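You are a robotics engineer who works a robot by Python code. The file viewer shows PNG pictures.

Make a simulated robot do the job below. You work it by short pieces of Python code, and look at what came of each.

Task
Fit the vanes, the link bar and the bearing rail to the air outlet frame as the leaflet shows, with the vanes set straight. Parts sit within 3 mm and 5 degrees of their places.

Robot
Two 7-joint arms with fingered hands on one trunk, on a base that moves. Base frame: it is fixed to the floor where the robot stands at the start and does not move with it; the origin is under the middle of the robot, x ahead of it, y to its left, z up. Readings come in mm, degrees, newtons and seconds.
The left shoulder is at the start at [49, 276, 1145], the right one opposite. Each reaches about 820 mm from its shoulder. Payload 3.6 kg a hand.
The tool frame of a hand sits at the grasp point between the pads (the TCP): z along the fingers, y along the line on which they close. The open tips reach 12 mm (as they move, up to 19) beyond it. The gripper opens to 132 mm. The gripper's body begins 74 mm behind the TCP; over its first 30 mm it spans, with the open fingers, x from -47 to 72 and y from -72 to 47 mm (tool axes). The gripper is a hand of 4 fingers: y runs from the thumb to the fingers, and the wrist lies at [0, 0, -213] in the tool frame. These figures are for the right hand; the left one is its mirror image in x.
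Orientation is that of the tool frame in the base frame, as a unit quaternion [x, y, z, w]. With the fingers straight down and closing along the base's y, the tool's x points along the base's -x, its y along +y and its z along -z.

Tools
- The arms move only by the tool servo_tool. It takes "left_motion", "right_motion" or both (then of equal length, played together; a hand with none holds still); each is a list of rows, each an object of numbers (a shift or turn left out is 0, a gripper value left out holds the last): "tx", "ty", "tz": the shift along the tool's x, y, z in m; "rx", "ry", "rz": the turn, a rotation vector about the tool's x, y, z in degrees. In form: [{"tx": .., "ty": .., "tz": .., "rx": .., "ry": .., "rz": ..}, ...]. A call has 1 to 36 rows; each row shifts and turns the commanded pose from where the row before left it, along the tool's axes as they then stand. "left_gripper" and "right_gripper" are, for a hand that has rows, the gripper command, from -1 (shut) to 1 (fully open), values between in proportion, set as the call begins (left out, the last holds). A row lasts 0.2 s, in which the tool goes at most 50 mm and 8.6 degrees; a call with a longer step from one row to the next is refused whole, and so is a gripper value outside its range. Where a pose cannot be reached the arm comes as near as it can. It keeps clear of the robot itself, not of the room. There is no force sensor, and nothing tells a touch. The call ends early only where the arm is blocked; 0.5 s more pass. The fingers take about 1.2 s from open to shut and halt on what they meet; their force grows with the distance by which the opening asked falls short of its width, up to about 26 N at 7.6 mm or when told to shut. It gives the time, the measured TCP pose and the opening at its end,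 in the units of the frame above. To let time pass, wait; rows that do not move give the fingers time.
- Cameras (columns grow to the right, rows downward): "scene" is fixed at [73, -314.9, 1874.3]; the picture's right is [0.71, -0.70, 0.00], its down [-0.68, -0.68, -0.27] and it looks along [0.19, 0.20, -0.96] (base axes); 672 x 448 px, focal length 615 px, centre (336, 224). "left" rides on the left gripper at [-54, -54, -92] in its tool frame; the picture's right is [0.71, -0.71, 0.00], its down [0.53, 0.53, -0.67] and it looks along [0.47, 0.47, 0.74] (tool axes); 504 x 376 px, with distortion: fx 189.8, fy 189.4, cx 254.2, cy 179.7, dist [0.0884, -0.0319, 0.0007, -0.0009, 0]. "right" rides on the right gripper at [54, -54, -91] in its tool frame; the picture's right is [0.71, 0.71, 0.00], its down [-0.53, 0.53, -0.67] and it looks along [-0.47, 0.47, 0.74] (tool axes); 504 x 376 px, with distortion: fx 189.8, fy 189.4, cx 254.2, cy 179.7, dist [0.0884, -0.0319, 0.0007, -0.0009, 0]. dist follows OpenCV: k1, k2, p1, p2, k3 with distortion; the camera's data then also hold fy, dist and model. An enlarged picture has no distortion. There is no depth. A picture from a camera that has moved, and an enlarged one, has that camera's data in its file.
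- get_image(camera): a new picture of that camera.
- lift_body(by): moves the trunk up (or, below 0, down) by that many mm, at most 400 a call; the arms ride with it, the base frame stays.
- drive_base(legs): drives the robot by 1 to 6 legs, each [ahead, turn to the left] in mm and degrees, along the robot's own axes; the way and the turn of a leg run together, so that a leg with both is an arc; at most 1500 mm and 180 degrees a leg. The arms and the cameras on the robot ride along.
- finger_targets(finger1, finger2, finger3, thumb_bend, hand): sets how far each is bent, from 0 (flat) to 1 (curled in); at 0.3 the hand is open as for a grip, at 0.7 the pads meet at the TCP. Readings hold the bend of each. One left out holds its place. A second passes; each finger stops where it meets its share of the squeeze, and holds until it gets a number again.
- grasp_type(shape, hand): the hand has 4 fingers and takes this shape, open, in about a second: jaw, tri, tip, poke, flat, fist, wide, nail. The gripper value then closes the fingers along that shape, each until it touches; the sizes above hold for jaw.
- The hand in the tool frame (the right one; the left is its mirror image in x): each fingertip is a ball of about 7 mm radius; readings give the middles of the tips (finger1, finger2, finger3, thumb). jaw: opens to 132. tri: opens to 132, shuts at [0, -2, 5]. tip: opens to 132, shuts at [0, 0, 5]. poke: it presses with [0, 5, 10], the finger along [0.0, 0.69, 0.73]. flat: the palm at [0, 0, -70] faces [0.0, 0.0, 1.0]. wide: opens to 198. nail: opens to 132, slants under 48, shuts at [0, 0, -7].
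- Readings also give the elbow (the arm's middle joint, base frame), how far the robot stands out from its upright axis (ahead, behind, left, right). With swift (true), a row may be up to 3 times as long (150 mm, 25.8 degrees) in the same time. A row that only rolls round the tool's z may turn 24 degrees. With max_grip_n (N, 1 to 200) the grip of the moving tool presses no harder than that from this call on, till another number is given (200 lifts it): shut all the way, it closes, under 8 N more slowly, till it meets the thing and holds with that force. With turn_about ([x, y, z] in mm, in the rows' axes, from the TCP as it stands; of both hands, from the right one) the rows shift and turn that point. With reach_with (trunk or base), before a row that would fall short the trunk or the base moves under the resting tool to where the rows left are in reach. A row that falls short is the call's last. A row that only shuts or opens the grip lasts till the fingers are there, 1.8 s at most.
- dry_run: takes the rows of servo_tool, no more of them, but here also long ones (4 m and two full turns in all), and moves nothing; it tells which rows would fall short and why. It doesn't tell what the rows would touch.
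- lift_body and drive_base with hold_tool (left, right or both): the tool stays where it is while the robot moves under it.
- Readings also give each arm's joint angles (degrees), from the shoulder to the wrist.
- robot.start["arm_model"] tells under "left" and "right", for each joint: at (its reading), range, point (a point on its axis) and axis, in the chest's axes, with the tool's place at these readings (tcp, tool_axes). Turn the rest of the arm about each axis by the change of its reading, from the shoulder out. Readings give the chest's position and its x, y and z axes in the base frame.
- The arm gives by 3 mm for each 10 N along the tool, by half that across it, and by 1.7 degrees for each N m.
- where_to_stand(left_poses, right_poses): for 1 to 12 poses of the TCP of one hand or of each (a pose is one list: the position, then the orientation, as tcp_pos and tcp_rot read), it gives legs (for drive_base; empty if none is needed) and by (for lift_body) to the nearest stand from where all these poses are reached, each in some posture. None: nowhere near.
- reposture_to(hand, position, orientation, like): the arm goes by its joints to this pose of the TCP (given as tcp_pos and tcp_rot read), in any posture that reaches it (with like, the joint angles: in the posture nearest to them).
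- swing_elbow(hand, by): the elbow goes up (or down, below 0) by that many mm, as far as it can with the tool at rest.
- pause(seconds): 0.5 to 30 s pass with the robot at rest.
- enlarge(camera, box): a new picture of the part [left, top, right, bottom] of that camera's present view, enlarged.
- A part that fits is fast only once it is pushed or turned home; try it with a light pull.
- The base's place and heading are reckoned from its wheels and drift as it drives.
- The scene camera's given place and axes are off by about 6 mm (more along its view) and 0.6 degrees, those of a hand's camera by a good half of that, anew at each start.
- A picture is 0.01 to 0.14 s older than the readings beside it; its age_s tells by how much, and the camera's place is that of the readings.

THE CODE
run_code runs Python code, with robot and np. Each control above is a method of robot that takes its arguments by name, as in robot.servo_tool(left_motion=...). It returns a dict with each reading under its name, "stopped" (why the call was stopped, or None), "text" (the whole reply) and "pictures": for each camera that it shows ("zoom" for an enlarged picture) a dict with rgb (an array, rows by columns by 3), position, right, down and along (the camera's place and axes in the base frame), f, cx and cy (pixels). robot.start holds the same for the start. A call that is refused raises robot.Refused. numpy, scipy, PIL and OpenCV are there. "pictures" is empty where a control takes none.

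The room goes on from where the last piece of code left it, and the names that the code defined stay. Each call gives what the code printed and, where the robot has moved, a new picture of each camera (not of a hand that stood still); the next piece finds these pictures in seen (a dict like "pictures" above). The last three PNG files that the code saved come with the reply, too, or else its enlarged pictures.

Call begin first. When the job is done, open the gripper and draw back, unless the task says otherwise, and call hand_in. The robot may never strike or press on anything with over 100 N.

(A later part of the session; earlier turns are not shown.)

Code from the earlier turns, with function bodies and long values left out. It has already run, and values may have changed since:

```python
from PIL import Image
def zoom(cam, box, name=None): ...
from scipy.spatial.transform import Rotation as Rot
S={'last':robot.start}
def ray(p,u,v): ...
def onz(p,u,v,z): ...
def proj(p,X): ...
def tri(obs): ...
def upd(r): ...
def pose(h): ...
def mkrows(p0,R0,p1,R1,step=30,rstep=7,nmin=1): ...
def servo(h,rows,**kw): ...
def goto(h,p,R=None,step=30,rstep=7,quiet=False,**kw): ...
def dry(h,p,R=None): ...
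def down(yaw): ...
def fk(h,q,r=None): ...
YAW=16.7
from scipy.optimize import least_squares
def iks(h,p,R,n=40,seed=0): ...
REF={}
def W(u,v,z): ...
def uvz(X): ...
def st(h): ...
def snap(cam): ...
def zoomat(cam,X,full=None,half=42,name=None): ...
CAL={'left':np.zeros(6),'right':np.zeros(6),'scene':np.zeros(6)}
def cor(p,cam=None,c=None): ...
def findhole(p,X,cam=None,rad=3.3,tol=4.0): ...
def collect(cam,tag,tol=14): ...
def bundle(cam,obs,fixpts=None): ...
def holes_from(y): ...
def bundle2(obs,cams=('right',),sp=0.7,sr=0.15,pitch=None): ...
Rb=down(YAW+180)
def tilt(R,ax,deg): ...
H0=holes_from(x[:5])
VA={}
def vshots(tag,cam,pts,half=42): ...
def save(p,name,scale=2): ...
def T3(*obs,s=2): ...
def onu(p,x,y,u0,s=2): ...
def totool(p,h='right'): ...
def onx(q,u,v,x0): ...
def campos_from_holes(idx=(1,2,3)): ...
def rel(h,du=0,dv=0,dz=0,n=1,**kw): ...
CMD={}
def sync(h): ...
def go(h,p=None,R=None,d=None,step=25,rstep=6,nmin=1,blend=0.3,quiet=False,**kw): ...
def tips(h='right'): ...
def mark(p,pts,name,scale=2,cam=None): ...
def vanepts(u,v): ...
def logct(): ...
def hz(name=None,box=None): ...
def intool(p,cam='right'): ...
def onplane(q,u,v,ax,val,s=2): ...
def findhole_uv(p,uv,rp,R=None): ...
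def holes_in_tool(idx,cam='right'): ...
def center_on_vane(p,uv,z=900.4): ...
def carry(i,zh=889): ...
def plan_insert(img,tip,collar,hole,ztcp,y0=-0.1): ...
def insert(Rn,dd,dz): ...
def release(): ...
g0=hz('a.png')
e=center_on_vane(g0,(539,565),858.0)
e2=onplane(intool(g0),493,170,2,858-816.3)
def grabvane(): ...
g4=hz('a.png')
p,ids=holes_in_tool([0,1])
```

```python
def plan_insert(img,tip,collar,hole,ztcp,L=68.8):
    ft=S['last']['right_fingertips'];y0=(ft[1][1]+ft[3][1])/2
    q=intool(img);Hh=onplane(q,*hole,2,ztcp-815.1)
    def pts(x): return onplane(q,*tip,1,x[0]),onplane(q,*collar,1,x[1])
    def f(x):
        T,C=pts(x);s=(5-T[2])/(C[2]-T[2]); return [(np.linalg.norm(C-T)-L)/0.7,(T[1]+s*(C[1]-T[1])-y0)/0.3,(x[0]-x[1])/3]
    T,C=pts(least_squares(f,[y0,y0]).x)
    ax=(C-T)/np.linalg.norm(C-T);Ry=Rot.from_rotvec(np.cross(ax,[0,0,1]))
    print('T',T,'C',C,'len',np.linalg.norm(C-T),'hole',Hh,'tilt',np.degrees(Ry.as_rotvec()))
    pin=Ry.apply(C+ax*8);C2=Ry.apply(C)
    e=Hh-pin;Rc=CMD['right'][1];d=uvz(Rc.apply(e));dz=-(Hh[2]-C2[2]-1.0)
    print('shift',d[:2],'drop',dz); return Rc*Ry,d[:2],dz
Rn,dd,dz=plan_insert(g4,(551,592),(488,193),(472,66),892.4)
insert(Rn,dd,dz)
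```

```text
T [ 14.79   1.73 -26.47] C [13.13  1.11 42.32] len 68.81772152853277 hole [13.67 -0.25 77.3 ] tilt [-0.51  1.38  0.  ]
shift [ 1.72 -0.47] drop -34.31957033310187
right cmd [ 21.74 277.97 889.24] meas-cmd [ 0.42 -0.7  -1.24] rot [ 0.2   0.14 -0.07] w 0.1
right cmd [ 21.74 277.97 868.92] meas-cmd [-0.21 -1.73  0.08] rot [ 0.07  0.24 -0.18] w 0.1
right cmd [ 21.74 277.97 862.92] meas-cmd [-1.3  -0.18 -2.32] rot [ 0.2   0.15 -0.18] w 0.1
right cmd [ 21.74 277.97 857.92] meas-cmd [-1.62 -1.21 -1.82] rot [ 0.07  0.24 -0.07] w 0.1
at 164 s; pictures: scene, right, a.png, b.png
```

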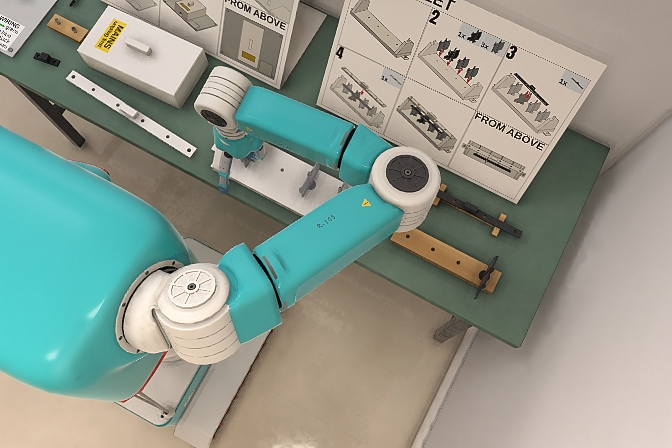

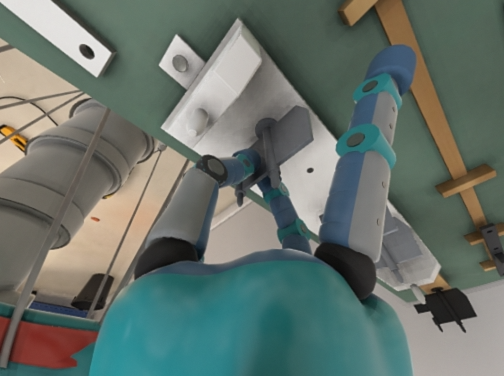

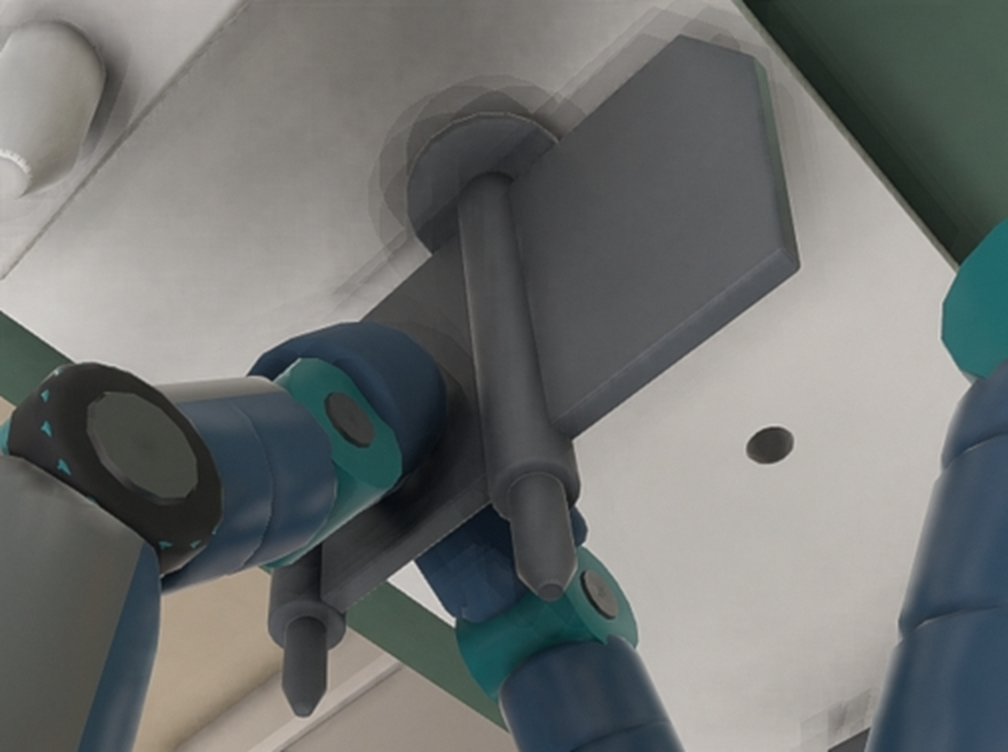

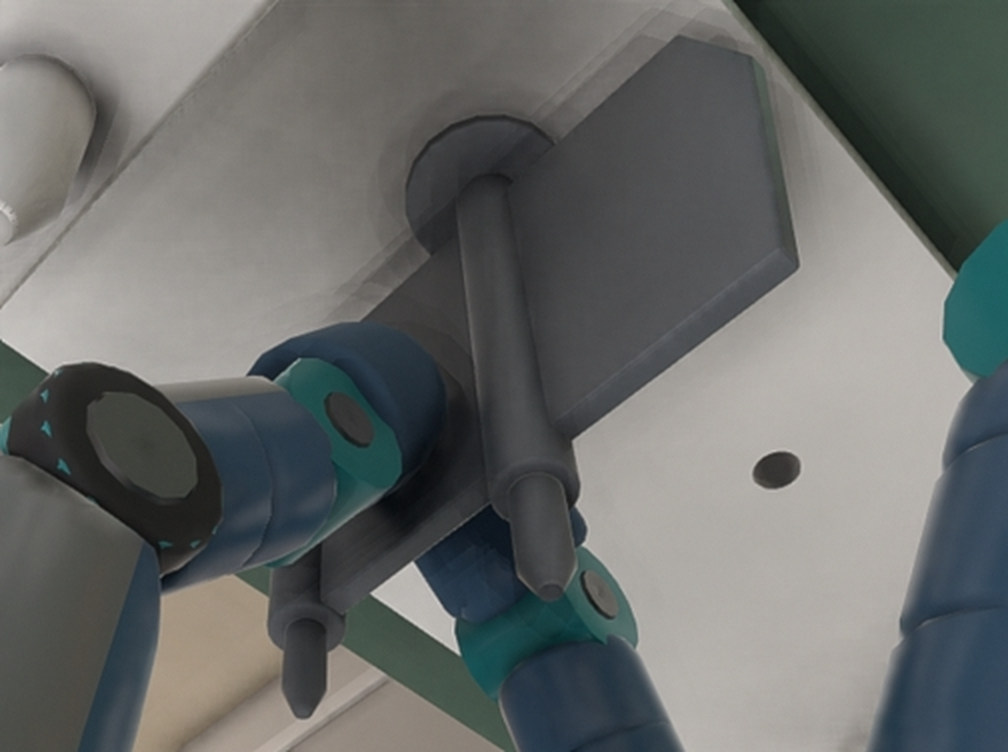

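```python
release()
go('right',W(-200,278,960),Rb,quiet=True)
go('right',W(-450.3,278,950),Rb); st('right')
go('right',W(-450.3,278,900),Rb);logct(); st('right')
vshots('i','right',{1:W(-450.3,285,855)},half=55)
def bright(p,gam=0.55): return (255*(p['rgb']/255.)**gam).astype(np.uint8)
save(bright(VA['i1']),'b.png')
```

```text
right cmd [ 21.74 277.97 858.42] meas-cmd [-1.17  1.12 -1.32] rot [ 0.07  0.24 -0.18] w 20.2
[[92.7, 0.1, -4.8], [-0.3, 17.2, 4.8], [-96.1, -0.3, -9.1], [0.5, -17.3, 4.8]] 20.2
right cmd [ 21.74 277.97 903.42] meas-cmd [-1.63 -0.48 -0.12] rot [ 0.07  0.24 -0.18] w 20.5
right cmd [ 21.74 277.97 950.  ] meas-cmd [-2.33 -0.59 -0.1 ] rot [-0.24  0.08 -0.26] w 20.5
right cmd [-450.3  278.   950. ] meas-cmd [-1.42  1.69 -2.3 ] rot [-0.02  0.11  0.1 ] w 20.5
right uvz [-451.72  279.69  947.7 ] q [47.5, 113.7, -61.5, 99.7, -70.0, 72.9, -89.1] elbow uvz [-429.64    0.77 1237.5 ] chest z 1122.4
right cmd [-450.3  278.   900. ] meas-cmd [ 1.2  -0.45  0.3 ] rot [0.  0.  0.1] w 20.5
right uvz [-449.1   277.55  900.3 ] q [43.7, 111.0, -64.4, 100.5, -72.7, 65.8, -87.8] elbow uvz [-432.82    8.59 1224.3 ] chest z 1122.4
at 174 s; pictures: scene, right, a.png, b.png
```

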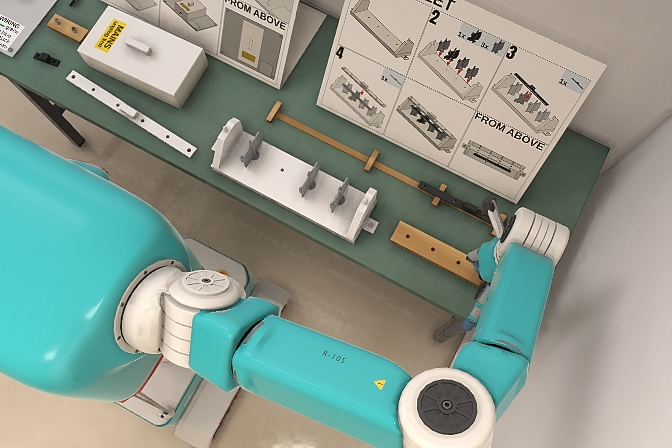

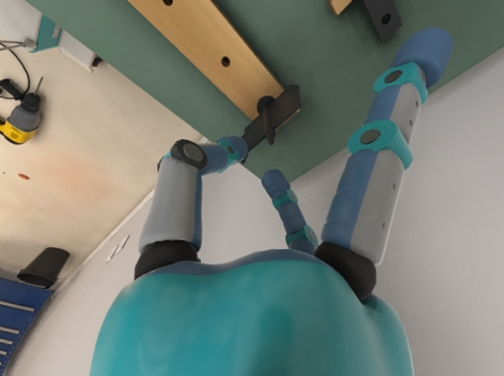

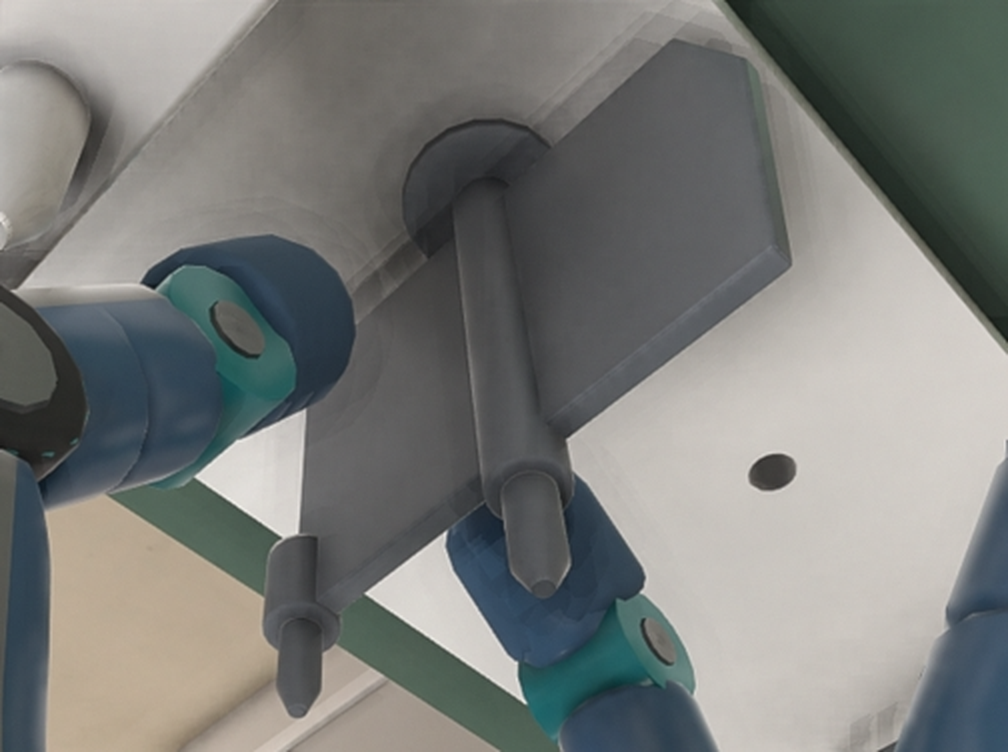

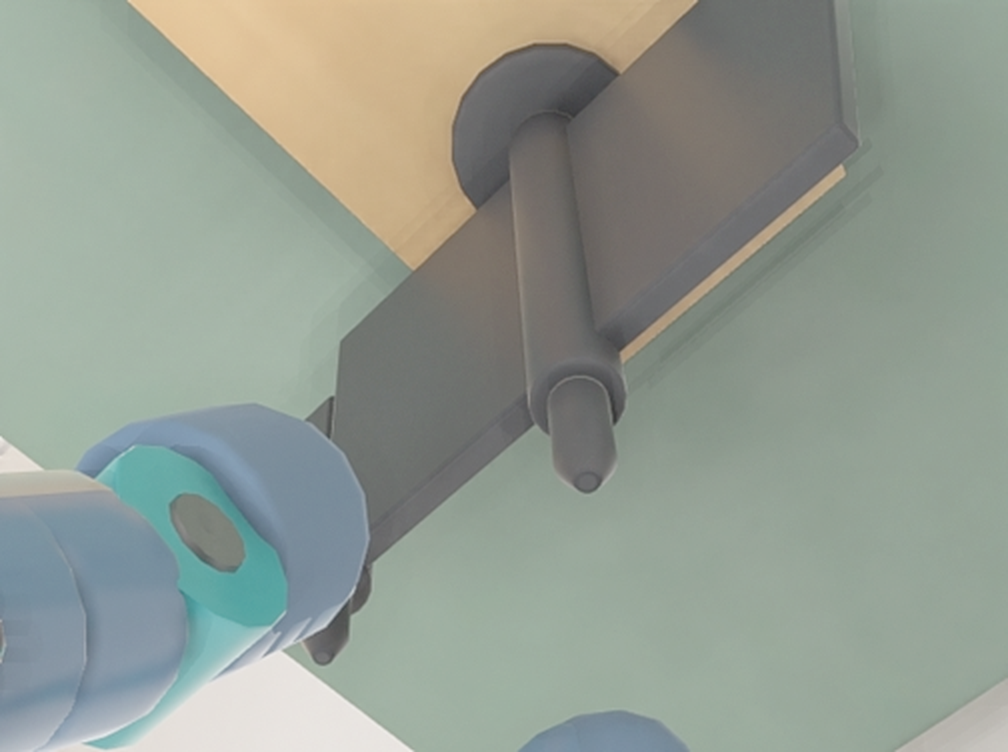

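```python
e=center_on_vane(VA['i1'],(588,482),900.0); print(e)
go('right',d=(e[0],e[1],-20),step=10,blend=0.15)
go('right',d=(0,0,858.7-CMD['right'][0][2]),step=8,blend=0.15); logct()
g0=hz(); save(bright(g0),'a.png'); tips()
```

```text
tip in tool [15.4   1.27 17.3 ]
[-1.62  0.9   0.  ]
right cmd [-451.56  278.76  880.09] meas-cmd [ 0.52 -0.33  1.11] rot [0.   0.   0.07] w 20.5
right cmd [-451.48  278.71  858.7 ] meas-cmd [ 0.24 -0.97 -0.7 ] rot [0.   0.   0.06] w 20.5
[[92.7, 0.1, -4.8], [-0.3, 17.2, 4.8], [-96.1, -0.3, -9.1], [0.5, -17.3, 4.8]] 20.5
at 176 s; pictures: scene, right, a.png
```

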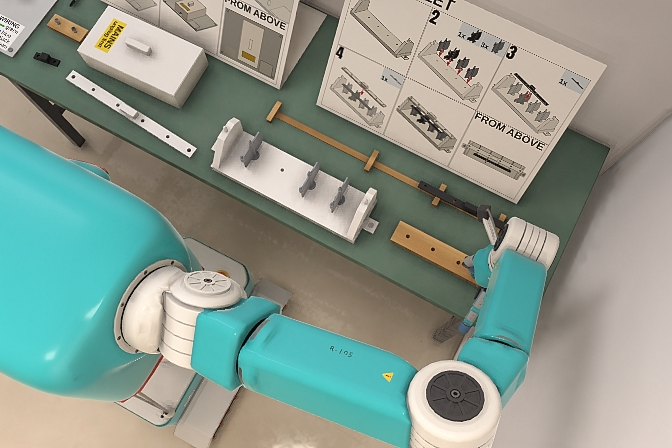

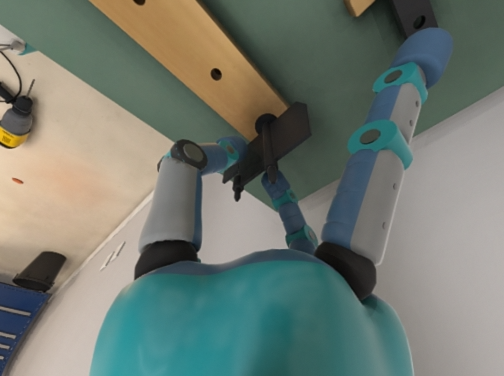

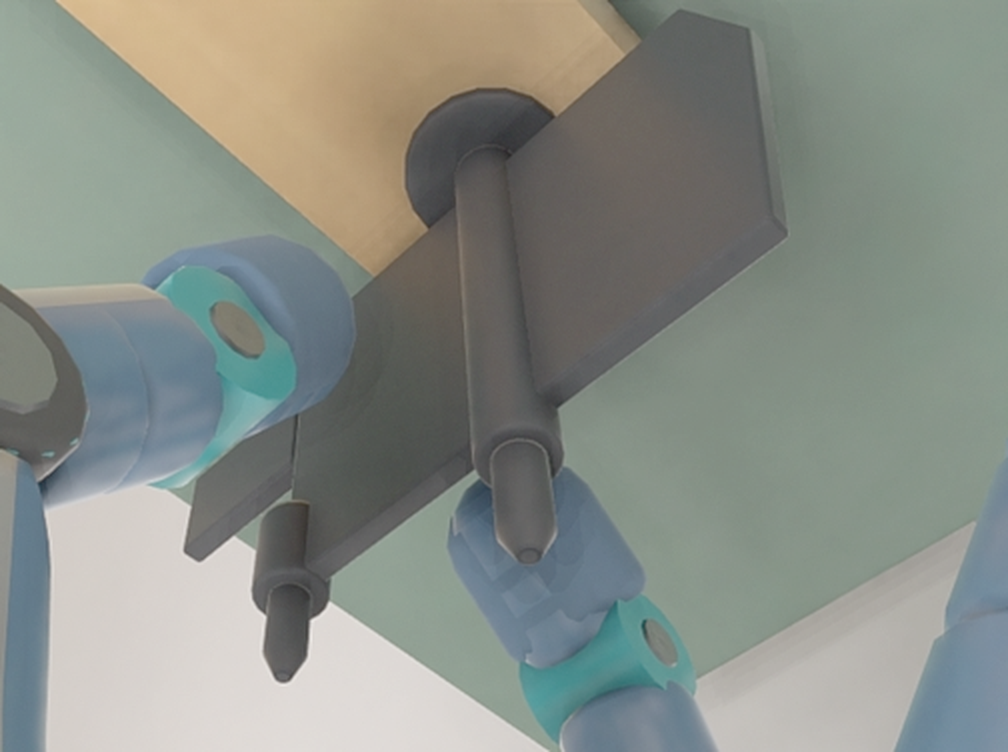

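```python
e=center_on_vane(g0,(529,555),858.2); e2=onplane(intool(g0),486,167,2,858.2-816.3);print(e,e2)
go('right',d=(1.0,0.8,0),blend=0)
g3=grabvane(); save(bright(g3),'a.png')
```

```text
tip in tool [ 15.09  -1.04 -24.5 ]
[0.69 0.59 0.  ] [15.33 -1.68 41.9 ]
right cmd [-450.45  279.37  858.6 ] meas-cmd [0.5  0.65 0.11] rot [ 0.02 -0.11  0.05] w 20.5
right cmd [-450.45  279.37  858.6 ] meas-cmd [0.5  0.65 0.11] rot [0.   0.   0.05] w 0.0
[[85.8, 0.1, 0.3], [0.8, 6.4, 5.6], [-86.2, 0.1, -0.5], [-0.2, -4.9, 4.7]] 0.0
right cmd [-450.45  279.37  867.6 ] meas-cmd [0.26 0.05 0.7 ] rot [-0.11 -0.02  0.05] w 0.0
right cmd [-450.45  279.37  888.6 ] meas-cmd [-0.55 -0.71 -0.6 ] rot [-0.11 -0.02  0.05] w 0.0
at 181 s; pictures: scene, right, a.png
```

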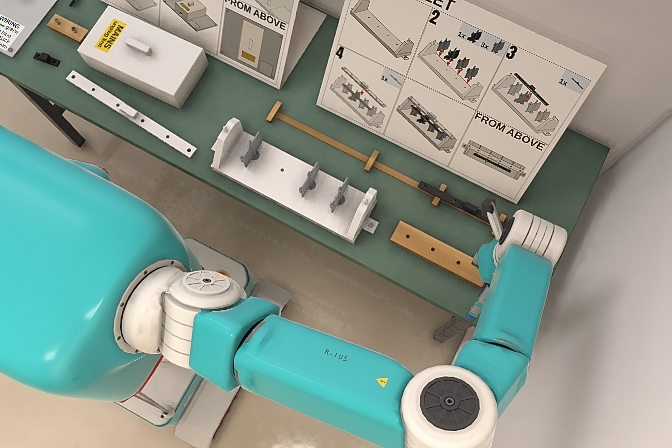

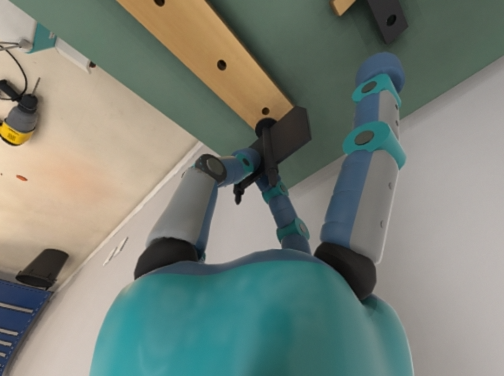

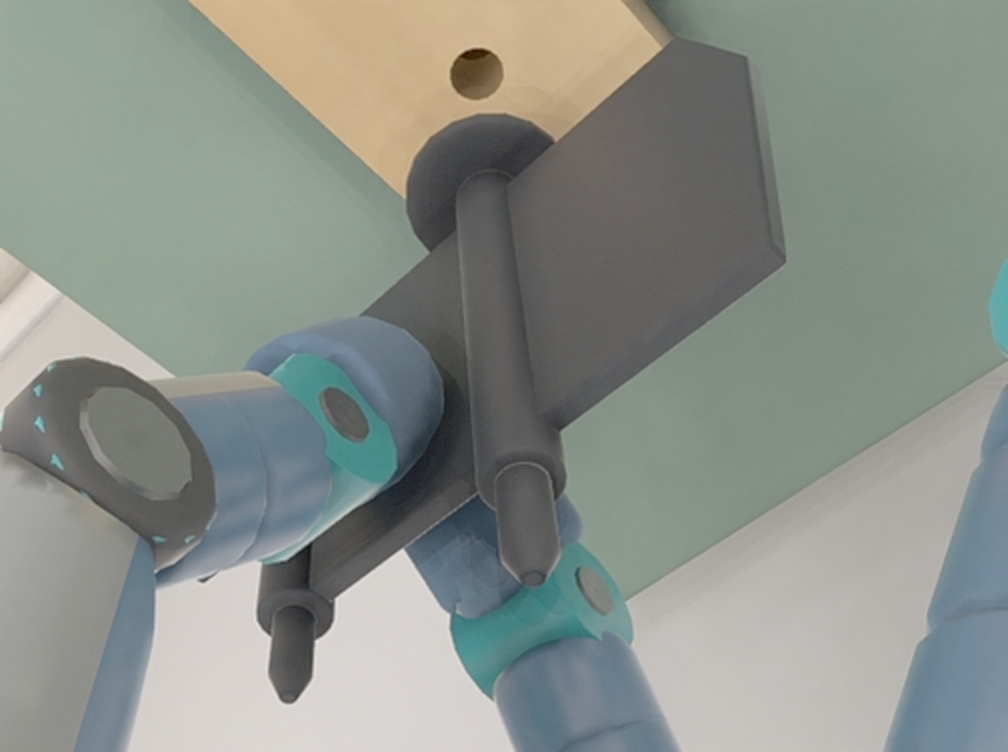

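```python
carry(1,zh=890); g4=hz(); save(bright(g4,0.7),'a.png'); st('right')
p,ids=holes_in_tool([1]);print(uvz(p),ids,uvz(CMD['right'][0]))
```

```text
right cmd [-39.86 278.43 965.  ] meas-cmd [-0.94 -2.52 -1.8 ] rot [ 0.03 -0.23  0.1 ] w 0.0
right cmd [-39.86 278.43 890.  ] meas-cmd [ 0.64  1.61 -0.7 ] rot [0.11 0.02 0.1 ] w 0.0
[[77.4, -0.2, 3.4], [0.8, 6.4, 5.6], [-76.6, 0.0, 4.3], [-0.2, -4.9, 4.7]] 0.0
right uvz [-39.23 280.04 889.3 ] q [68.5, 57.7, -64.6, 130.7, -96.4, 91.5, -2.8] elbow uvz [-325.78  235.73 1101.5 ] chest z 1122.0
[-38.64 279.14 889.79] [1] [-39.67 278.91 889.79]
at 188 s; pictures: scene, right, a.png
```

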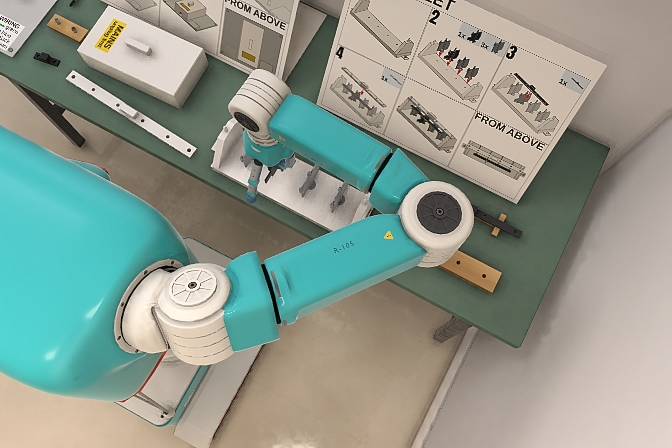

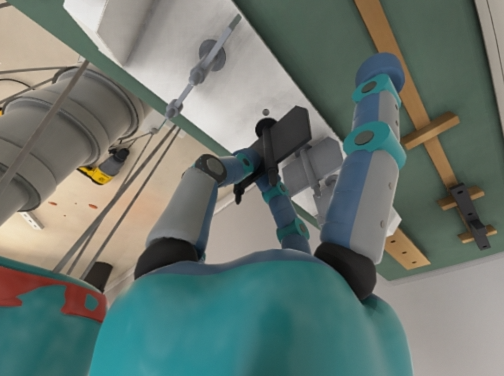

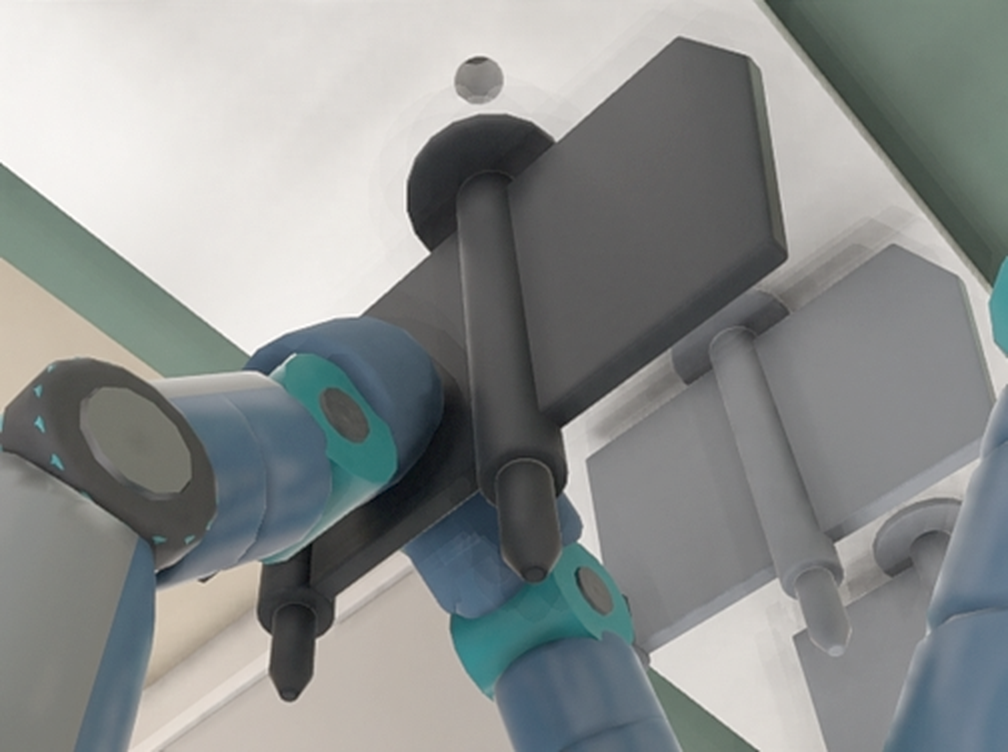

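```python
Rn,dd,dz=plan_insert(g4,(535,573),(487,193),(479,80),889.6)
insert(Rn,dd,dz)
```

```text
T [ 14.58   0.18 -25.28] C [12.7   1.49 43.44] len 68.76407981174388 hole [13.7   0.96 74.5 ] tilt [ 1.09  1.57 -0.  ]
shift [-0.3  -0.19] drop -30.400474798452784
right cmd [-39.97 278.72 886.79] meas-cmd [ 0.18 -0.63  0.51] rot [-0.01 -0.05  0.07] w 0.0
right cmd [-39.97 278.72 870.39] meas-cmd [ 0.03 -1.19 -0.09] rot [ 0.18  0.22 -0.04] w 0.0
right cmd [-39.97 278.72 864.39] meas-cmd [ 0.39  0.06 -0.19] rot [0.08 0.08 0.07] w 0.0
right cmd [-39.97 278.72 859.39] meas-cmd [0.07 0.07 0.91] rot [0.08 0.08 0.07] w 0.0
at 191 s; pictures: scene, right, a.png, b.png
```

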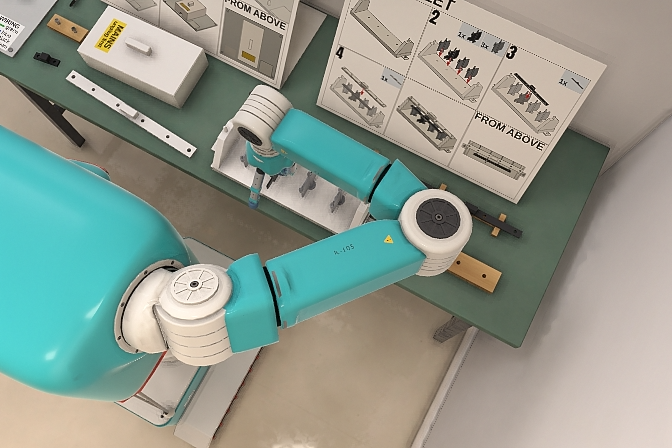

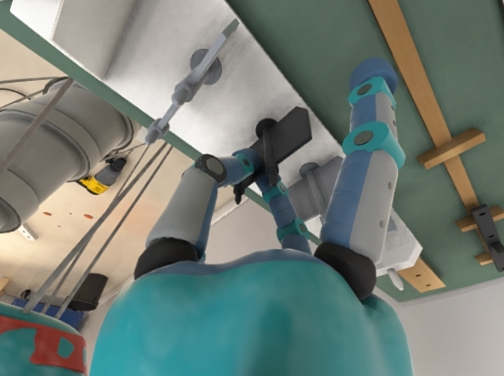

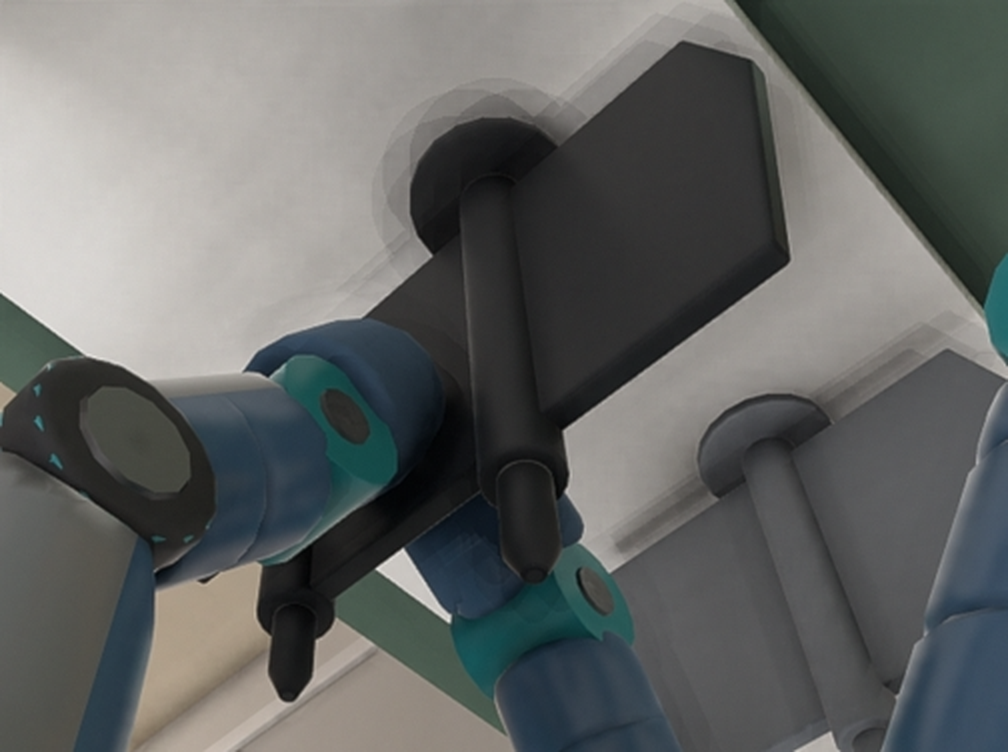

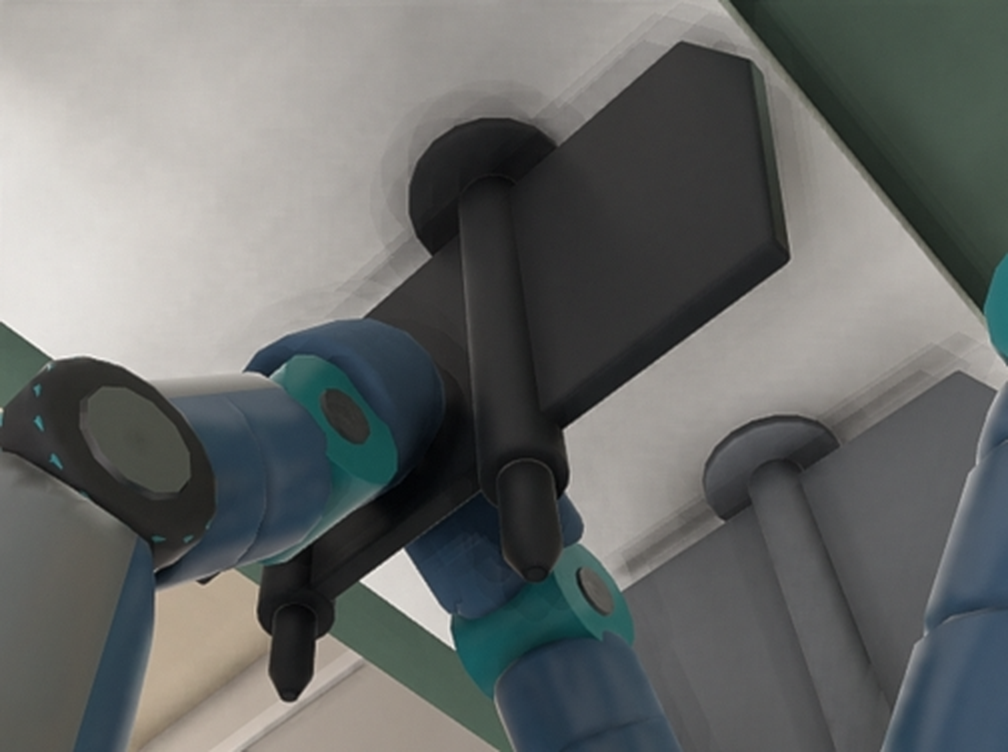

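```python
go('right',d=(0,0,-1.8),blend=0)
release()
Rl=down(YAW+90)
go('right',W(-200,300,980),down(YAW+135),quiet=True)
go('right',W(-350,340,960),Rl); st('right')
sv=zoom('scene',[228,122,362,212]); sv['cam']='scene'; save(sv,'b.png',1.5)
```

```text
right cmd [-39.97 278.72 857.59] meas-cmd [ 1.52 -0.23  0.91] rot [0.08 0.08 0.07] w 0.0
right cmd [-39.97 278.72 858.09] meas-cmd [ 0.66 -0.49 -0.19] rot [ 0.22 -0.01 -0.04] w 19.7
[[94.4, -0.3, -6.2], [0.2, 15.9, 4.6], [-96.2, 0.0, -9.8], [-0.4, -15.6, 4.3]] 19.7
right cmd [-39.97 278.72 903.09] meas-cmd [ 2.53 -1.18 -0.79] rot [-0.03  0.07  0.18] w 19.7
right cmd [-39.97 278.72 950.  ] meas-cmd [ 0.82 -0.33  0.3 ] rot [-0.11 -0.02  0.1 ] w 19.7
right cmd [-350.  340.  960.] meas-cmd [ 0.22  0.45 -0.5 ] rot [ 0.34 -0.11 -0.28] w 19.7
right uvz [-349.78  340.45  959.5 ] q [56.9, 99.2, -56.3, 104.3, -78.7, 83.9, 22.4] elbow uvz [-430.12   62.22 1199.6 ] chest z 1124.8
at 201 s; pictures: scene, right, a.png, b.png
```

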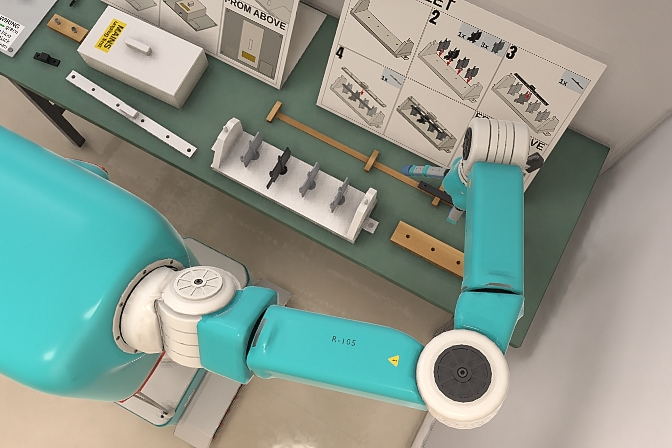

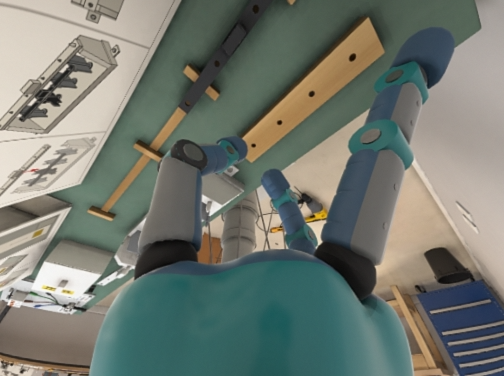

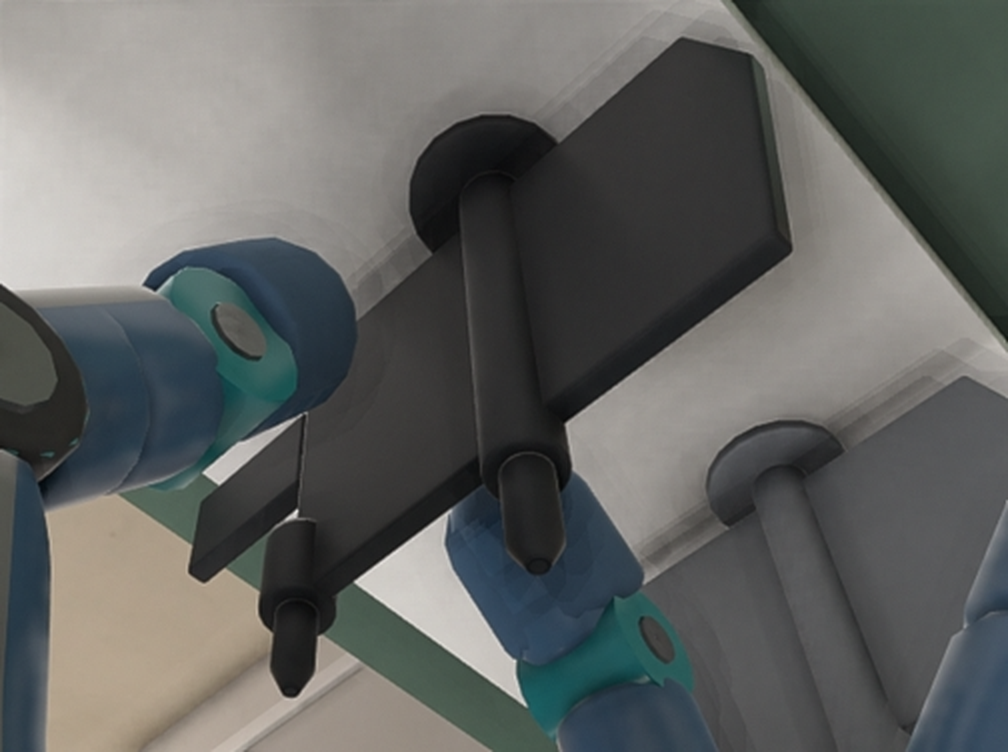

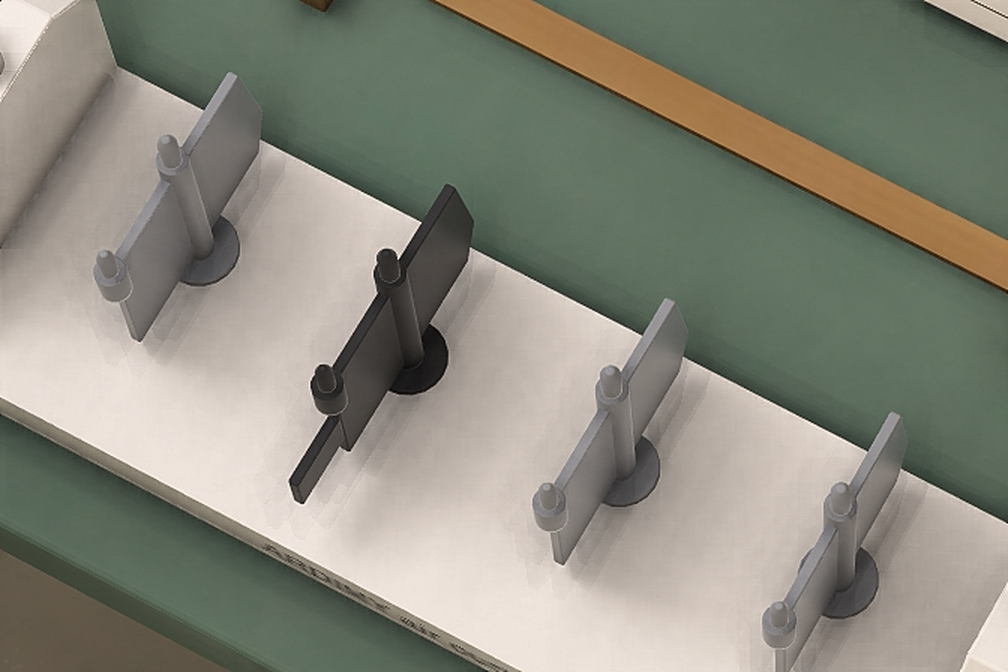

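```python
r=upd(robot.finger_targets(hand='right',finger1=0,finger3=0,finger2=0.6,thumb_bend=0.6)); tips(); print(r['right_bend'])
r=upd(robot.pause(seconds=2)); tips()
go('right',W(-385,385,930),Rl); tips(); st('right')
full=snap('right')
lk=REF['link']; Image.fromarray(lk['rgb']).save('a.png')
vshots('l1','right',{1:W(-380,392,822)},half=70); save(bright(VA['l11'],0.6),'b.png')
```

```text
[[98.1, 0.3, -10.8], [0.4, 23.3, 5.2], [-97.9, -0.3, -11.7], [0.3, -22.7, 5.3]] 86.7
[0.01, 0.6, 0.01, 0.6]
[[98.1, 0.3, -10.8], [0.4, 23.3, 5.2], [-97.9, -0.3, -11.7], [0.3, -22.7, 5.3]] 87.5
right cmd [-385.  385.  930.] meas-cmd [-0.19 -0.99 -0.3 ] rot [ 0.18 -0.14 -0.03] w 87.5
[[98.1, 0.3, -10.8], [0.4, 23.3, 5.2], [-97.9, -0.3, -11.7], [0.3, -22.7, 5.3]] 87.5
right uvz [-385.19  384.01  929.7 ] q [56.7, 90.8, -57.8, 89.2, -82.6, 84.2, 14.0] elbow uvz [-424.63   98.22 1174.1 ] chest z 1124.8
at 204 s; pictures: scene, right, a.png, b.png
```

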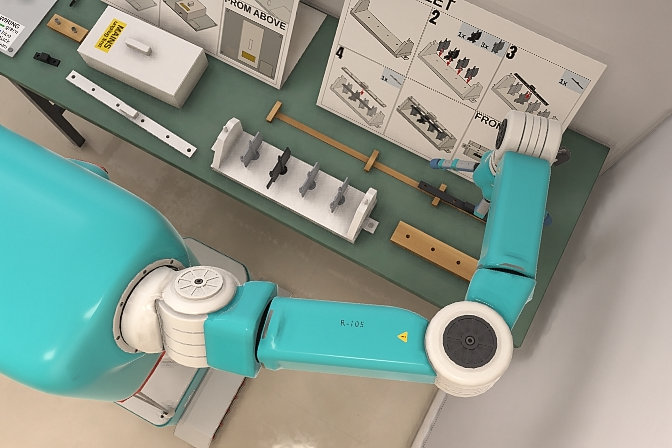

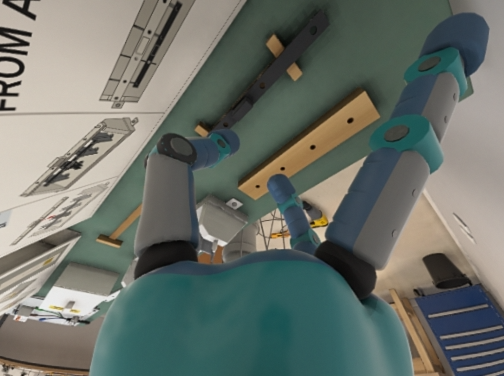

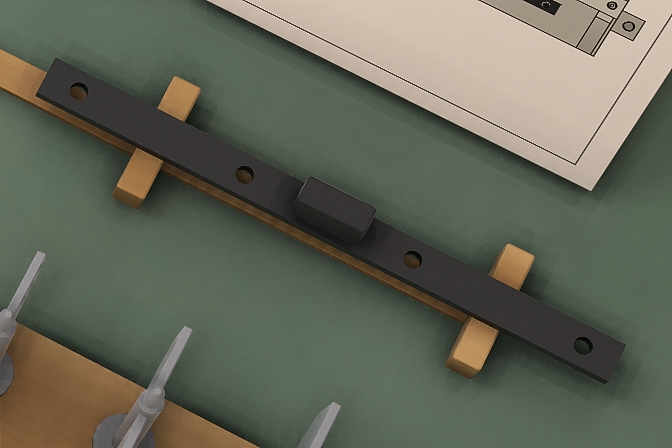

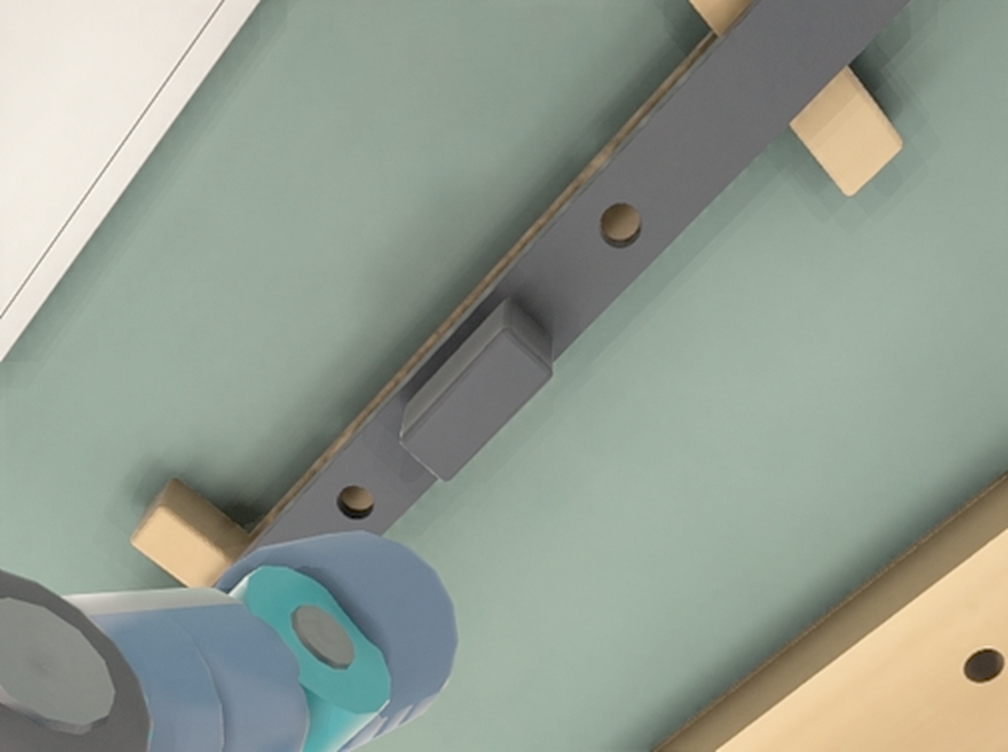

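```python
vshots('l1','right',{2:W(-470,392,822)},half=60)
go('right',W(-400,350,925),down(YAW+10))
vshots('l2','right',{1:W(-380,392,822),2:W(-470,392,822)},half=70); save(bright(VA['l21'],0.6),'a.png'); save(bright(VA['l22'],0.6),'b.png');save(bright(VA['l12'],0.6),'c.png'); st('right')
```

```text
right cmd [-400.  350.  925.] meas-cmd [-0.93  0.16  0.8 ] rot [-0.36  0.21  0.01] w 87.5
right uvz [-400.93  350.16  925.8 ] q [52.0, 98.0, -58.1, 95.0, -79.5, 78.8, 92.2] elbow uvz [-435.05   62.63 1184.9 ] chest z 1124.8
at 208 s; pictures: scene, right, a.png, b.png, c.png
```

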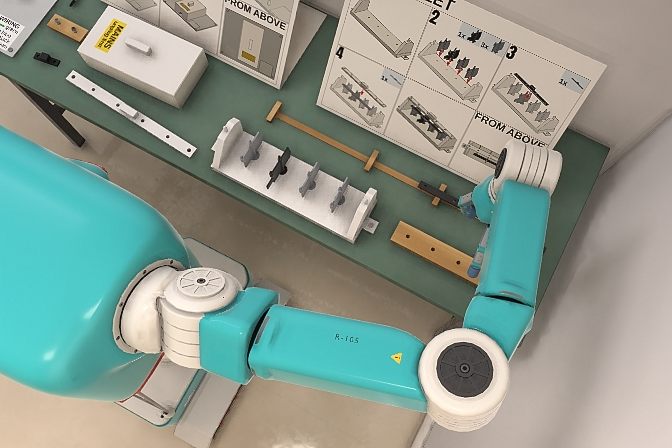

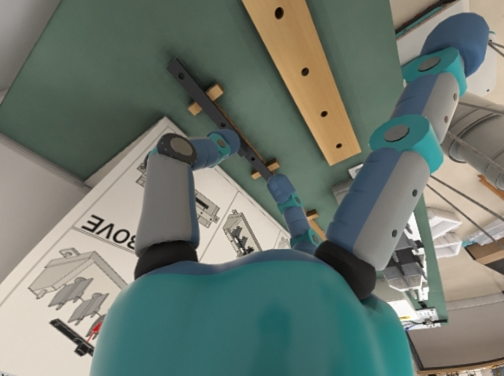

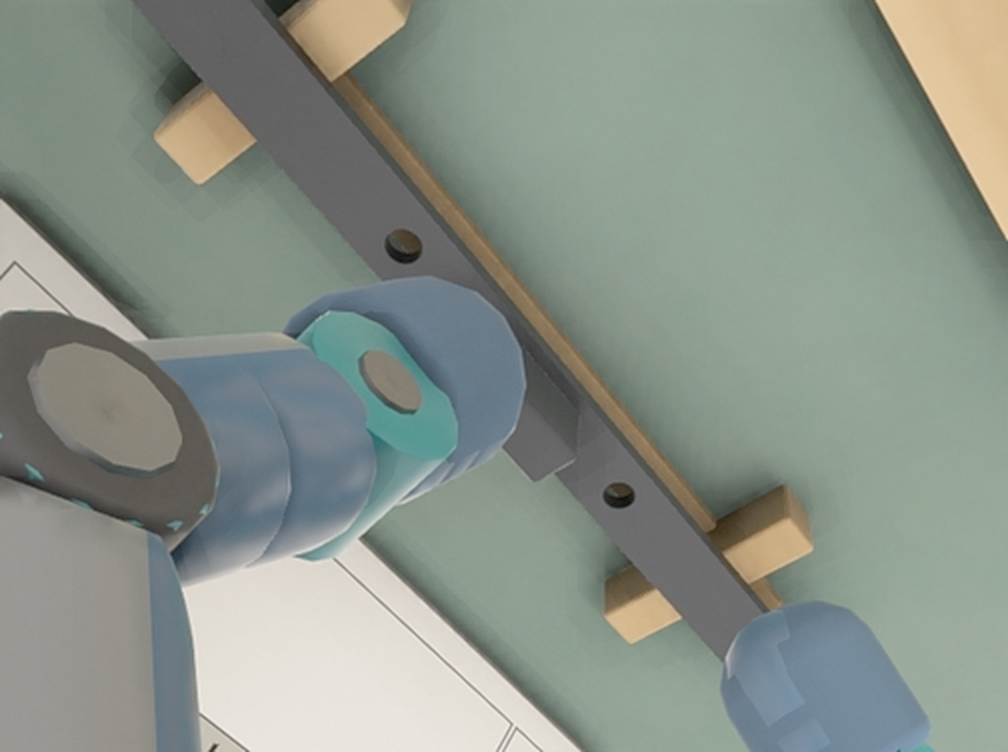

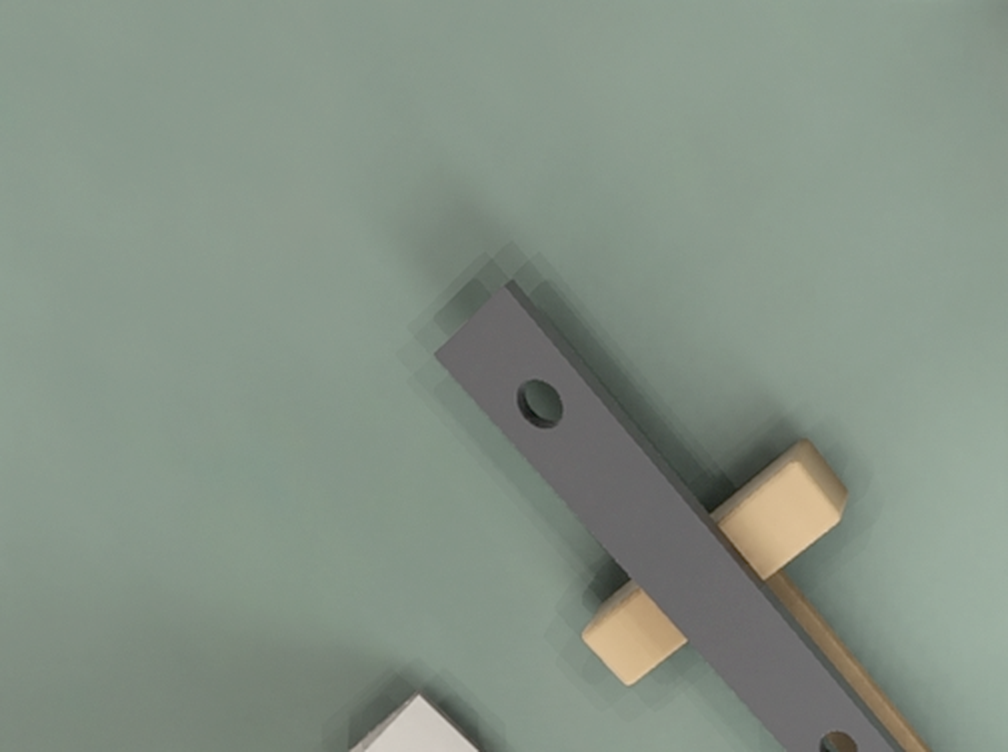

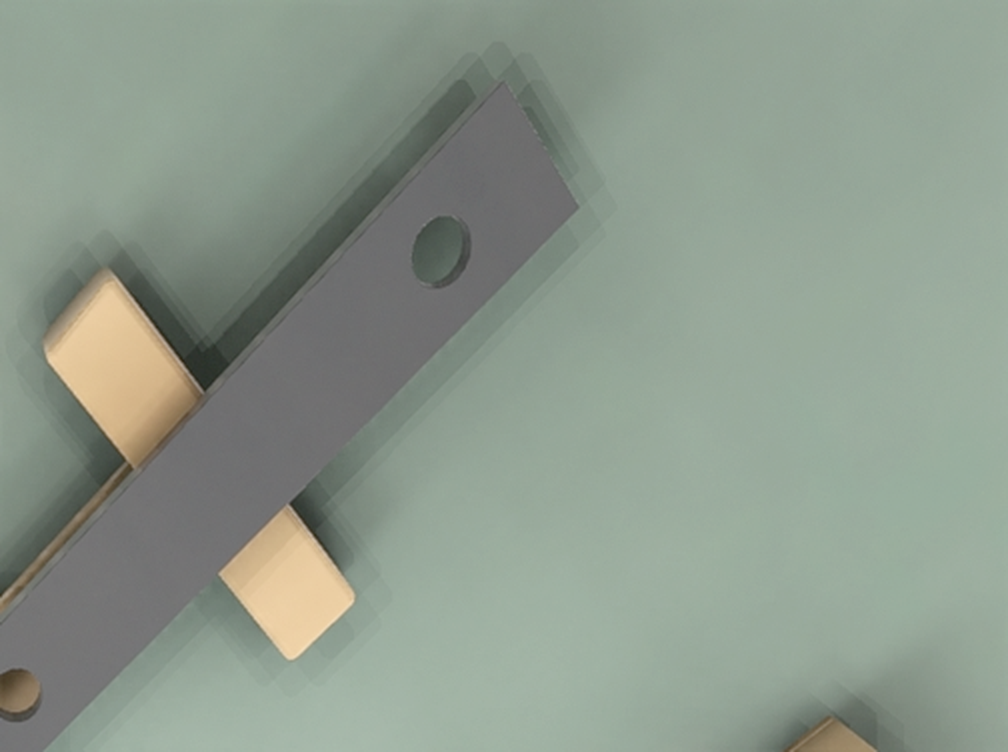

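```python
LH=[T3((VA['l11'],356,501),(VA['l21'],619,495)),T3((VA['l11'],620,225),(VA['l21'],404,246)),T3((VA['l12'],441,251),(VA['l22'],540,404))]
for l in LH: print(l)
print('end corners',T3((VA['l12'],504,84),(VA['l22'],434,354)),T3((VA['l12'],579,207),(VA['l22'],507,286)))
print('block top',T3((VA['l11'],400,438),(VA['l21'],534,481)),T3((VA['l11'],443,480),(VA['l21'],576,459)))
print('rest top',T3((VA['l12'],291,660),(VA['l22'],805,444)))
zt=T3((VA['l11'],400,438),(VA['l21'],534,481))[0][2]
for uv in [(400,438),(443,480),(552,373),(506,330)]: print(uvz(onz(cor(VA['l11']),uv[0]/2,uv[1]/2,zt)))
# scene calibration
for k in REF: REF[k]['cam']='scene'
SO=[]
for i in range(4):
    f=findhole(REF['frame'],H0[i],tol=12); print(i,f); SO.append((REF['frame'],H0[i],f[0],f[1]))
for l,uv in zip(LH,[(245,175),(412.5,260),(583.5,346)]): SO.append((REF['link'],W(*l[0]),*uv))
for u,uv in zip([-299.3,-349.9,-400.3,-450.5],[(144,72),(277,143),(413,216),(556,287)]): pass
def fs(c): return np.r_[np.ravel([(proj(cor(p,'scene',c),X)[0]-[u,v])*1070/p['f']/0.4 for p,X,u,v in SO]),c[:3]/[7,7,12],c[3:]/0.8]
s=least_squares(fs,np.zeros(6));print(s.x,fs(s.x)[:-6]*0.4);CAL['scene']=s.x
svc=cor(sv)
tipsA=[(167,139),(388,253),(611,371),(842,488)];tipsC=[(106,254),(323,369),(547,488),(780,606)]
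for a_,c_ in zip(tipsA,tipsC): print(uvz(onz(svc,a_[0]/1.5,a_[1]/1.5,882.7)),uvz(onz(svc,c_[0]/1.5,c_[1]/1.5,876.5)))
```

```text
(array([-345.28,  392.58,  816.31]), [0.35, 0.35])
(array([-404.8 ,  392.69,  816.69]), [0.31, 0.31])
(array([-464.46,  392.82,  817.25]), [0.35, 0.35])
end corners (array([-476.19,  399.49,  817.34]), [0.24, 0.24]) (array([-476.16,  385.89,  816.94]), [0.49, 0.49])
block top (array([-363.51,  397.3 ,  829.33]), [0.37, 0.37]) (array([-363.3 ,  388.52,  829.81]), [0.34, 0.34])
rest top (array([-434.6 ,  370.03,  806.72]), [4.55, 4.55])
[-363.91  397.4   829.33]
[-363.48  388.49  829.33]
[-386.69  388.18  829.33]
[-386.44  397.04  829.33]
0 (195.46833038330078, 139.74622344970703, np.float64(6.667301211436187))
1 (292.17309951782227, 189.81136322021484, np.float64(6.49296270346723))
2 (390.0135688781738, 240.5488166809082, np.float64(6.398099596222756))
3 (489.40476989746094, 292.0, np.float64(6.509130185935219))
[-2.2   0.03 -5.14  0.24  0.16 -0.5 ] [ 0.29 -0.21  0.01 -0.04 -0.17  0.14 -0.45  0.31  0.48  0.06  0.15 -0.1  -0.31 -0.17]
[ 20.   292.59 882.7 ] [ 19.47 262.57 876.5 ]
[-39.93 292.96 882.7 ] [-39.68 262.51 876.5 ]
[-99.9 292.7 882.7] [-99.89 262.38 876.5 ]
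[-160.49  293.54  882.7 ] [-160.9   263.47  876.5 ]
at 208 s; pictures: none, as the robot has not moved
```

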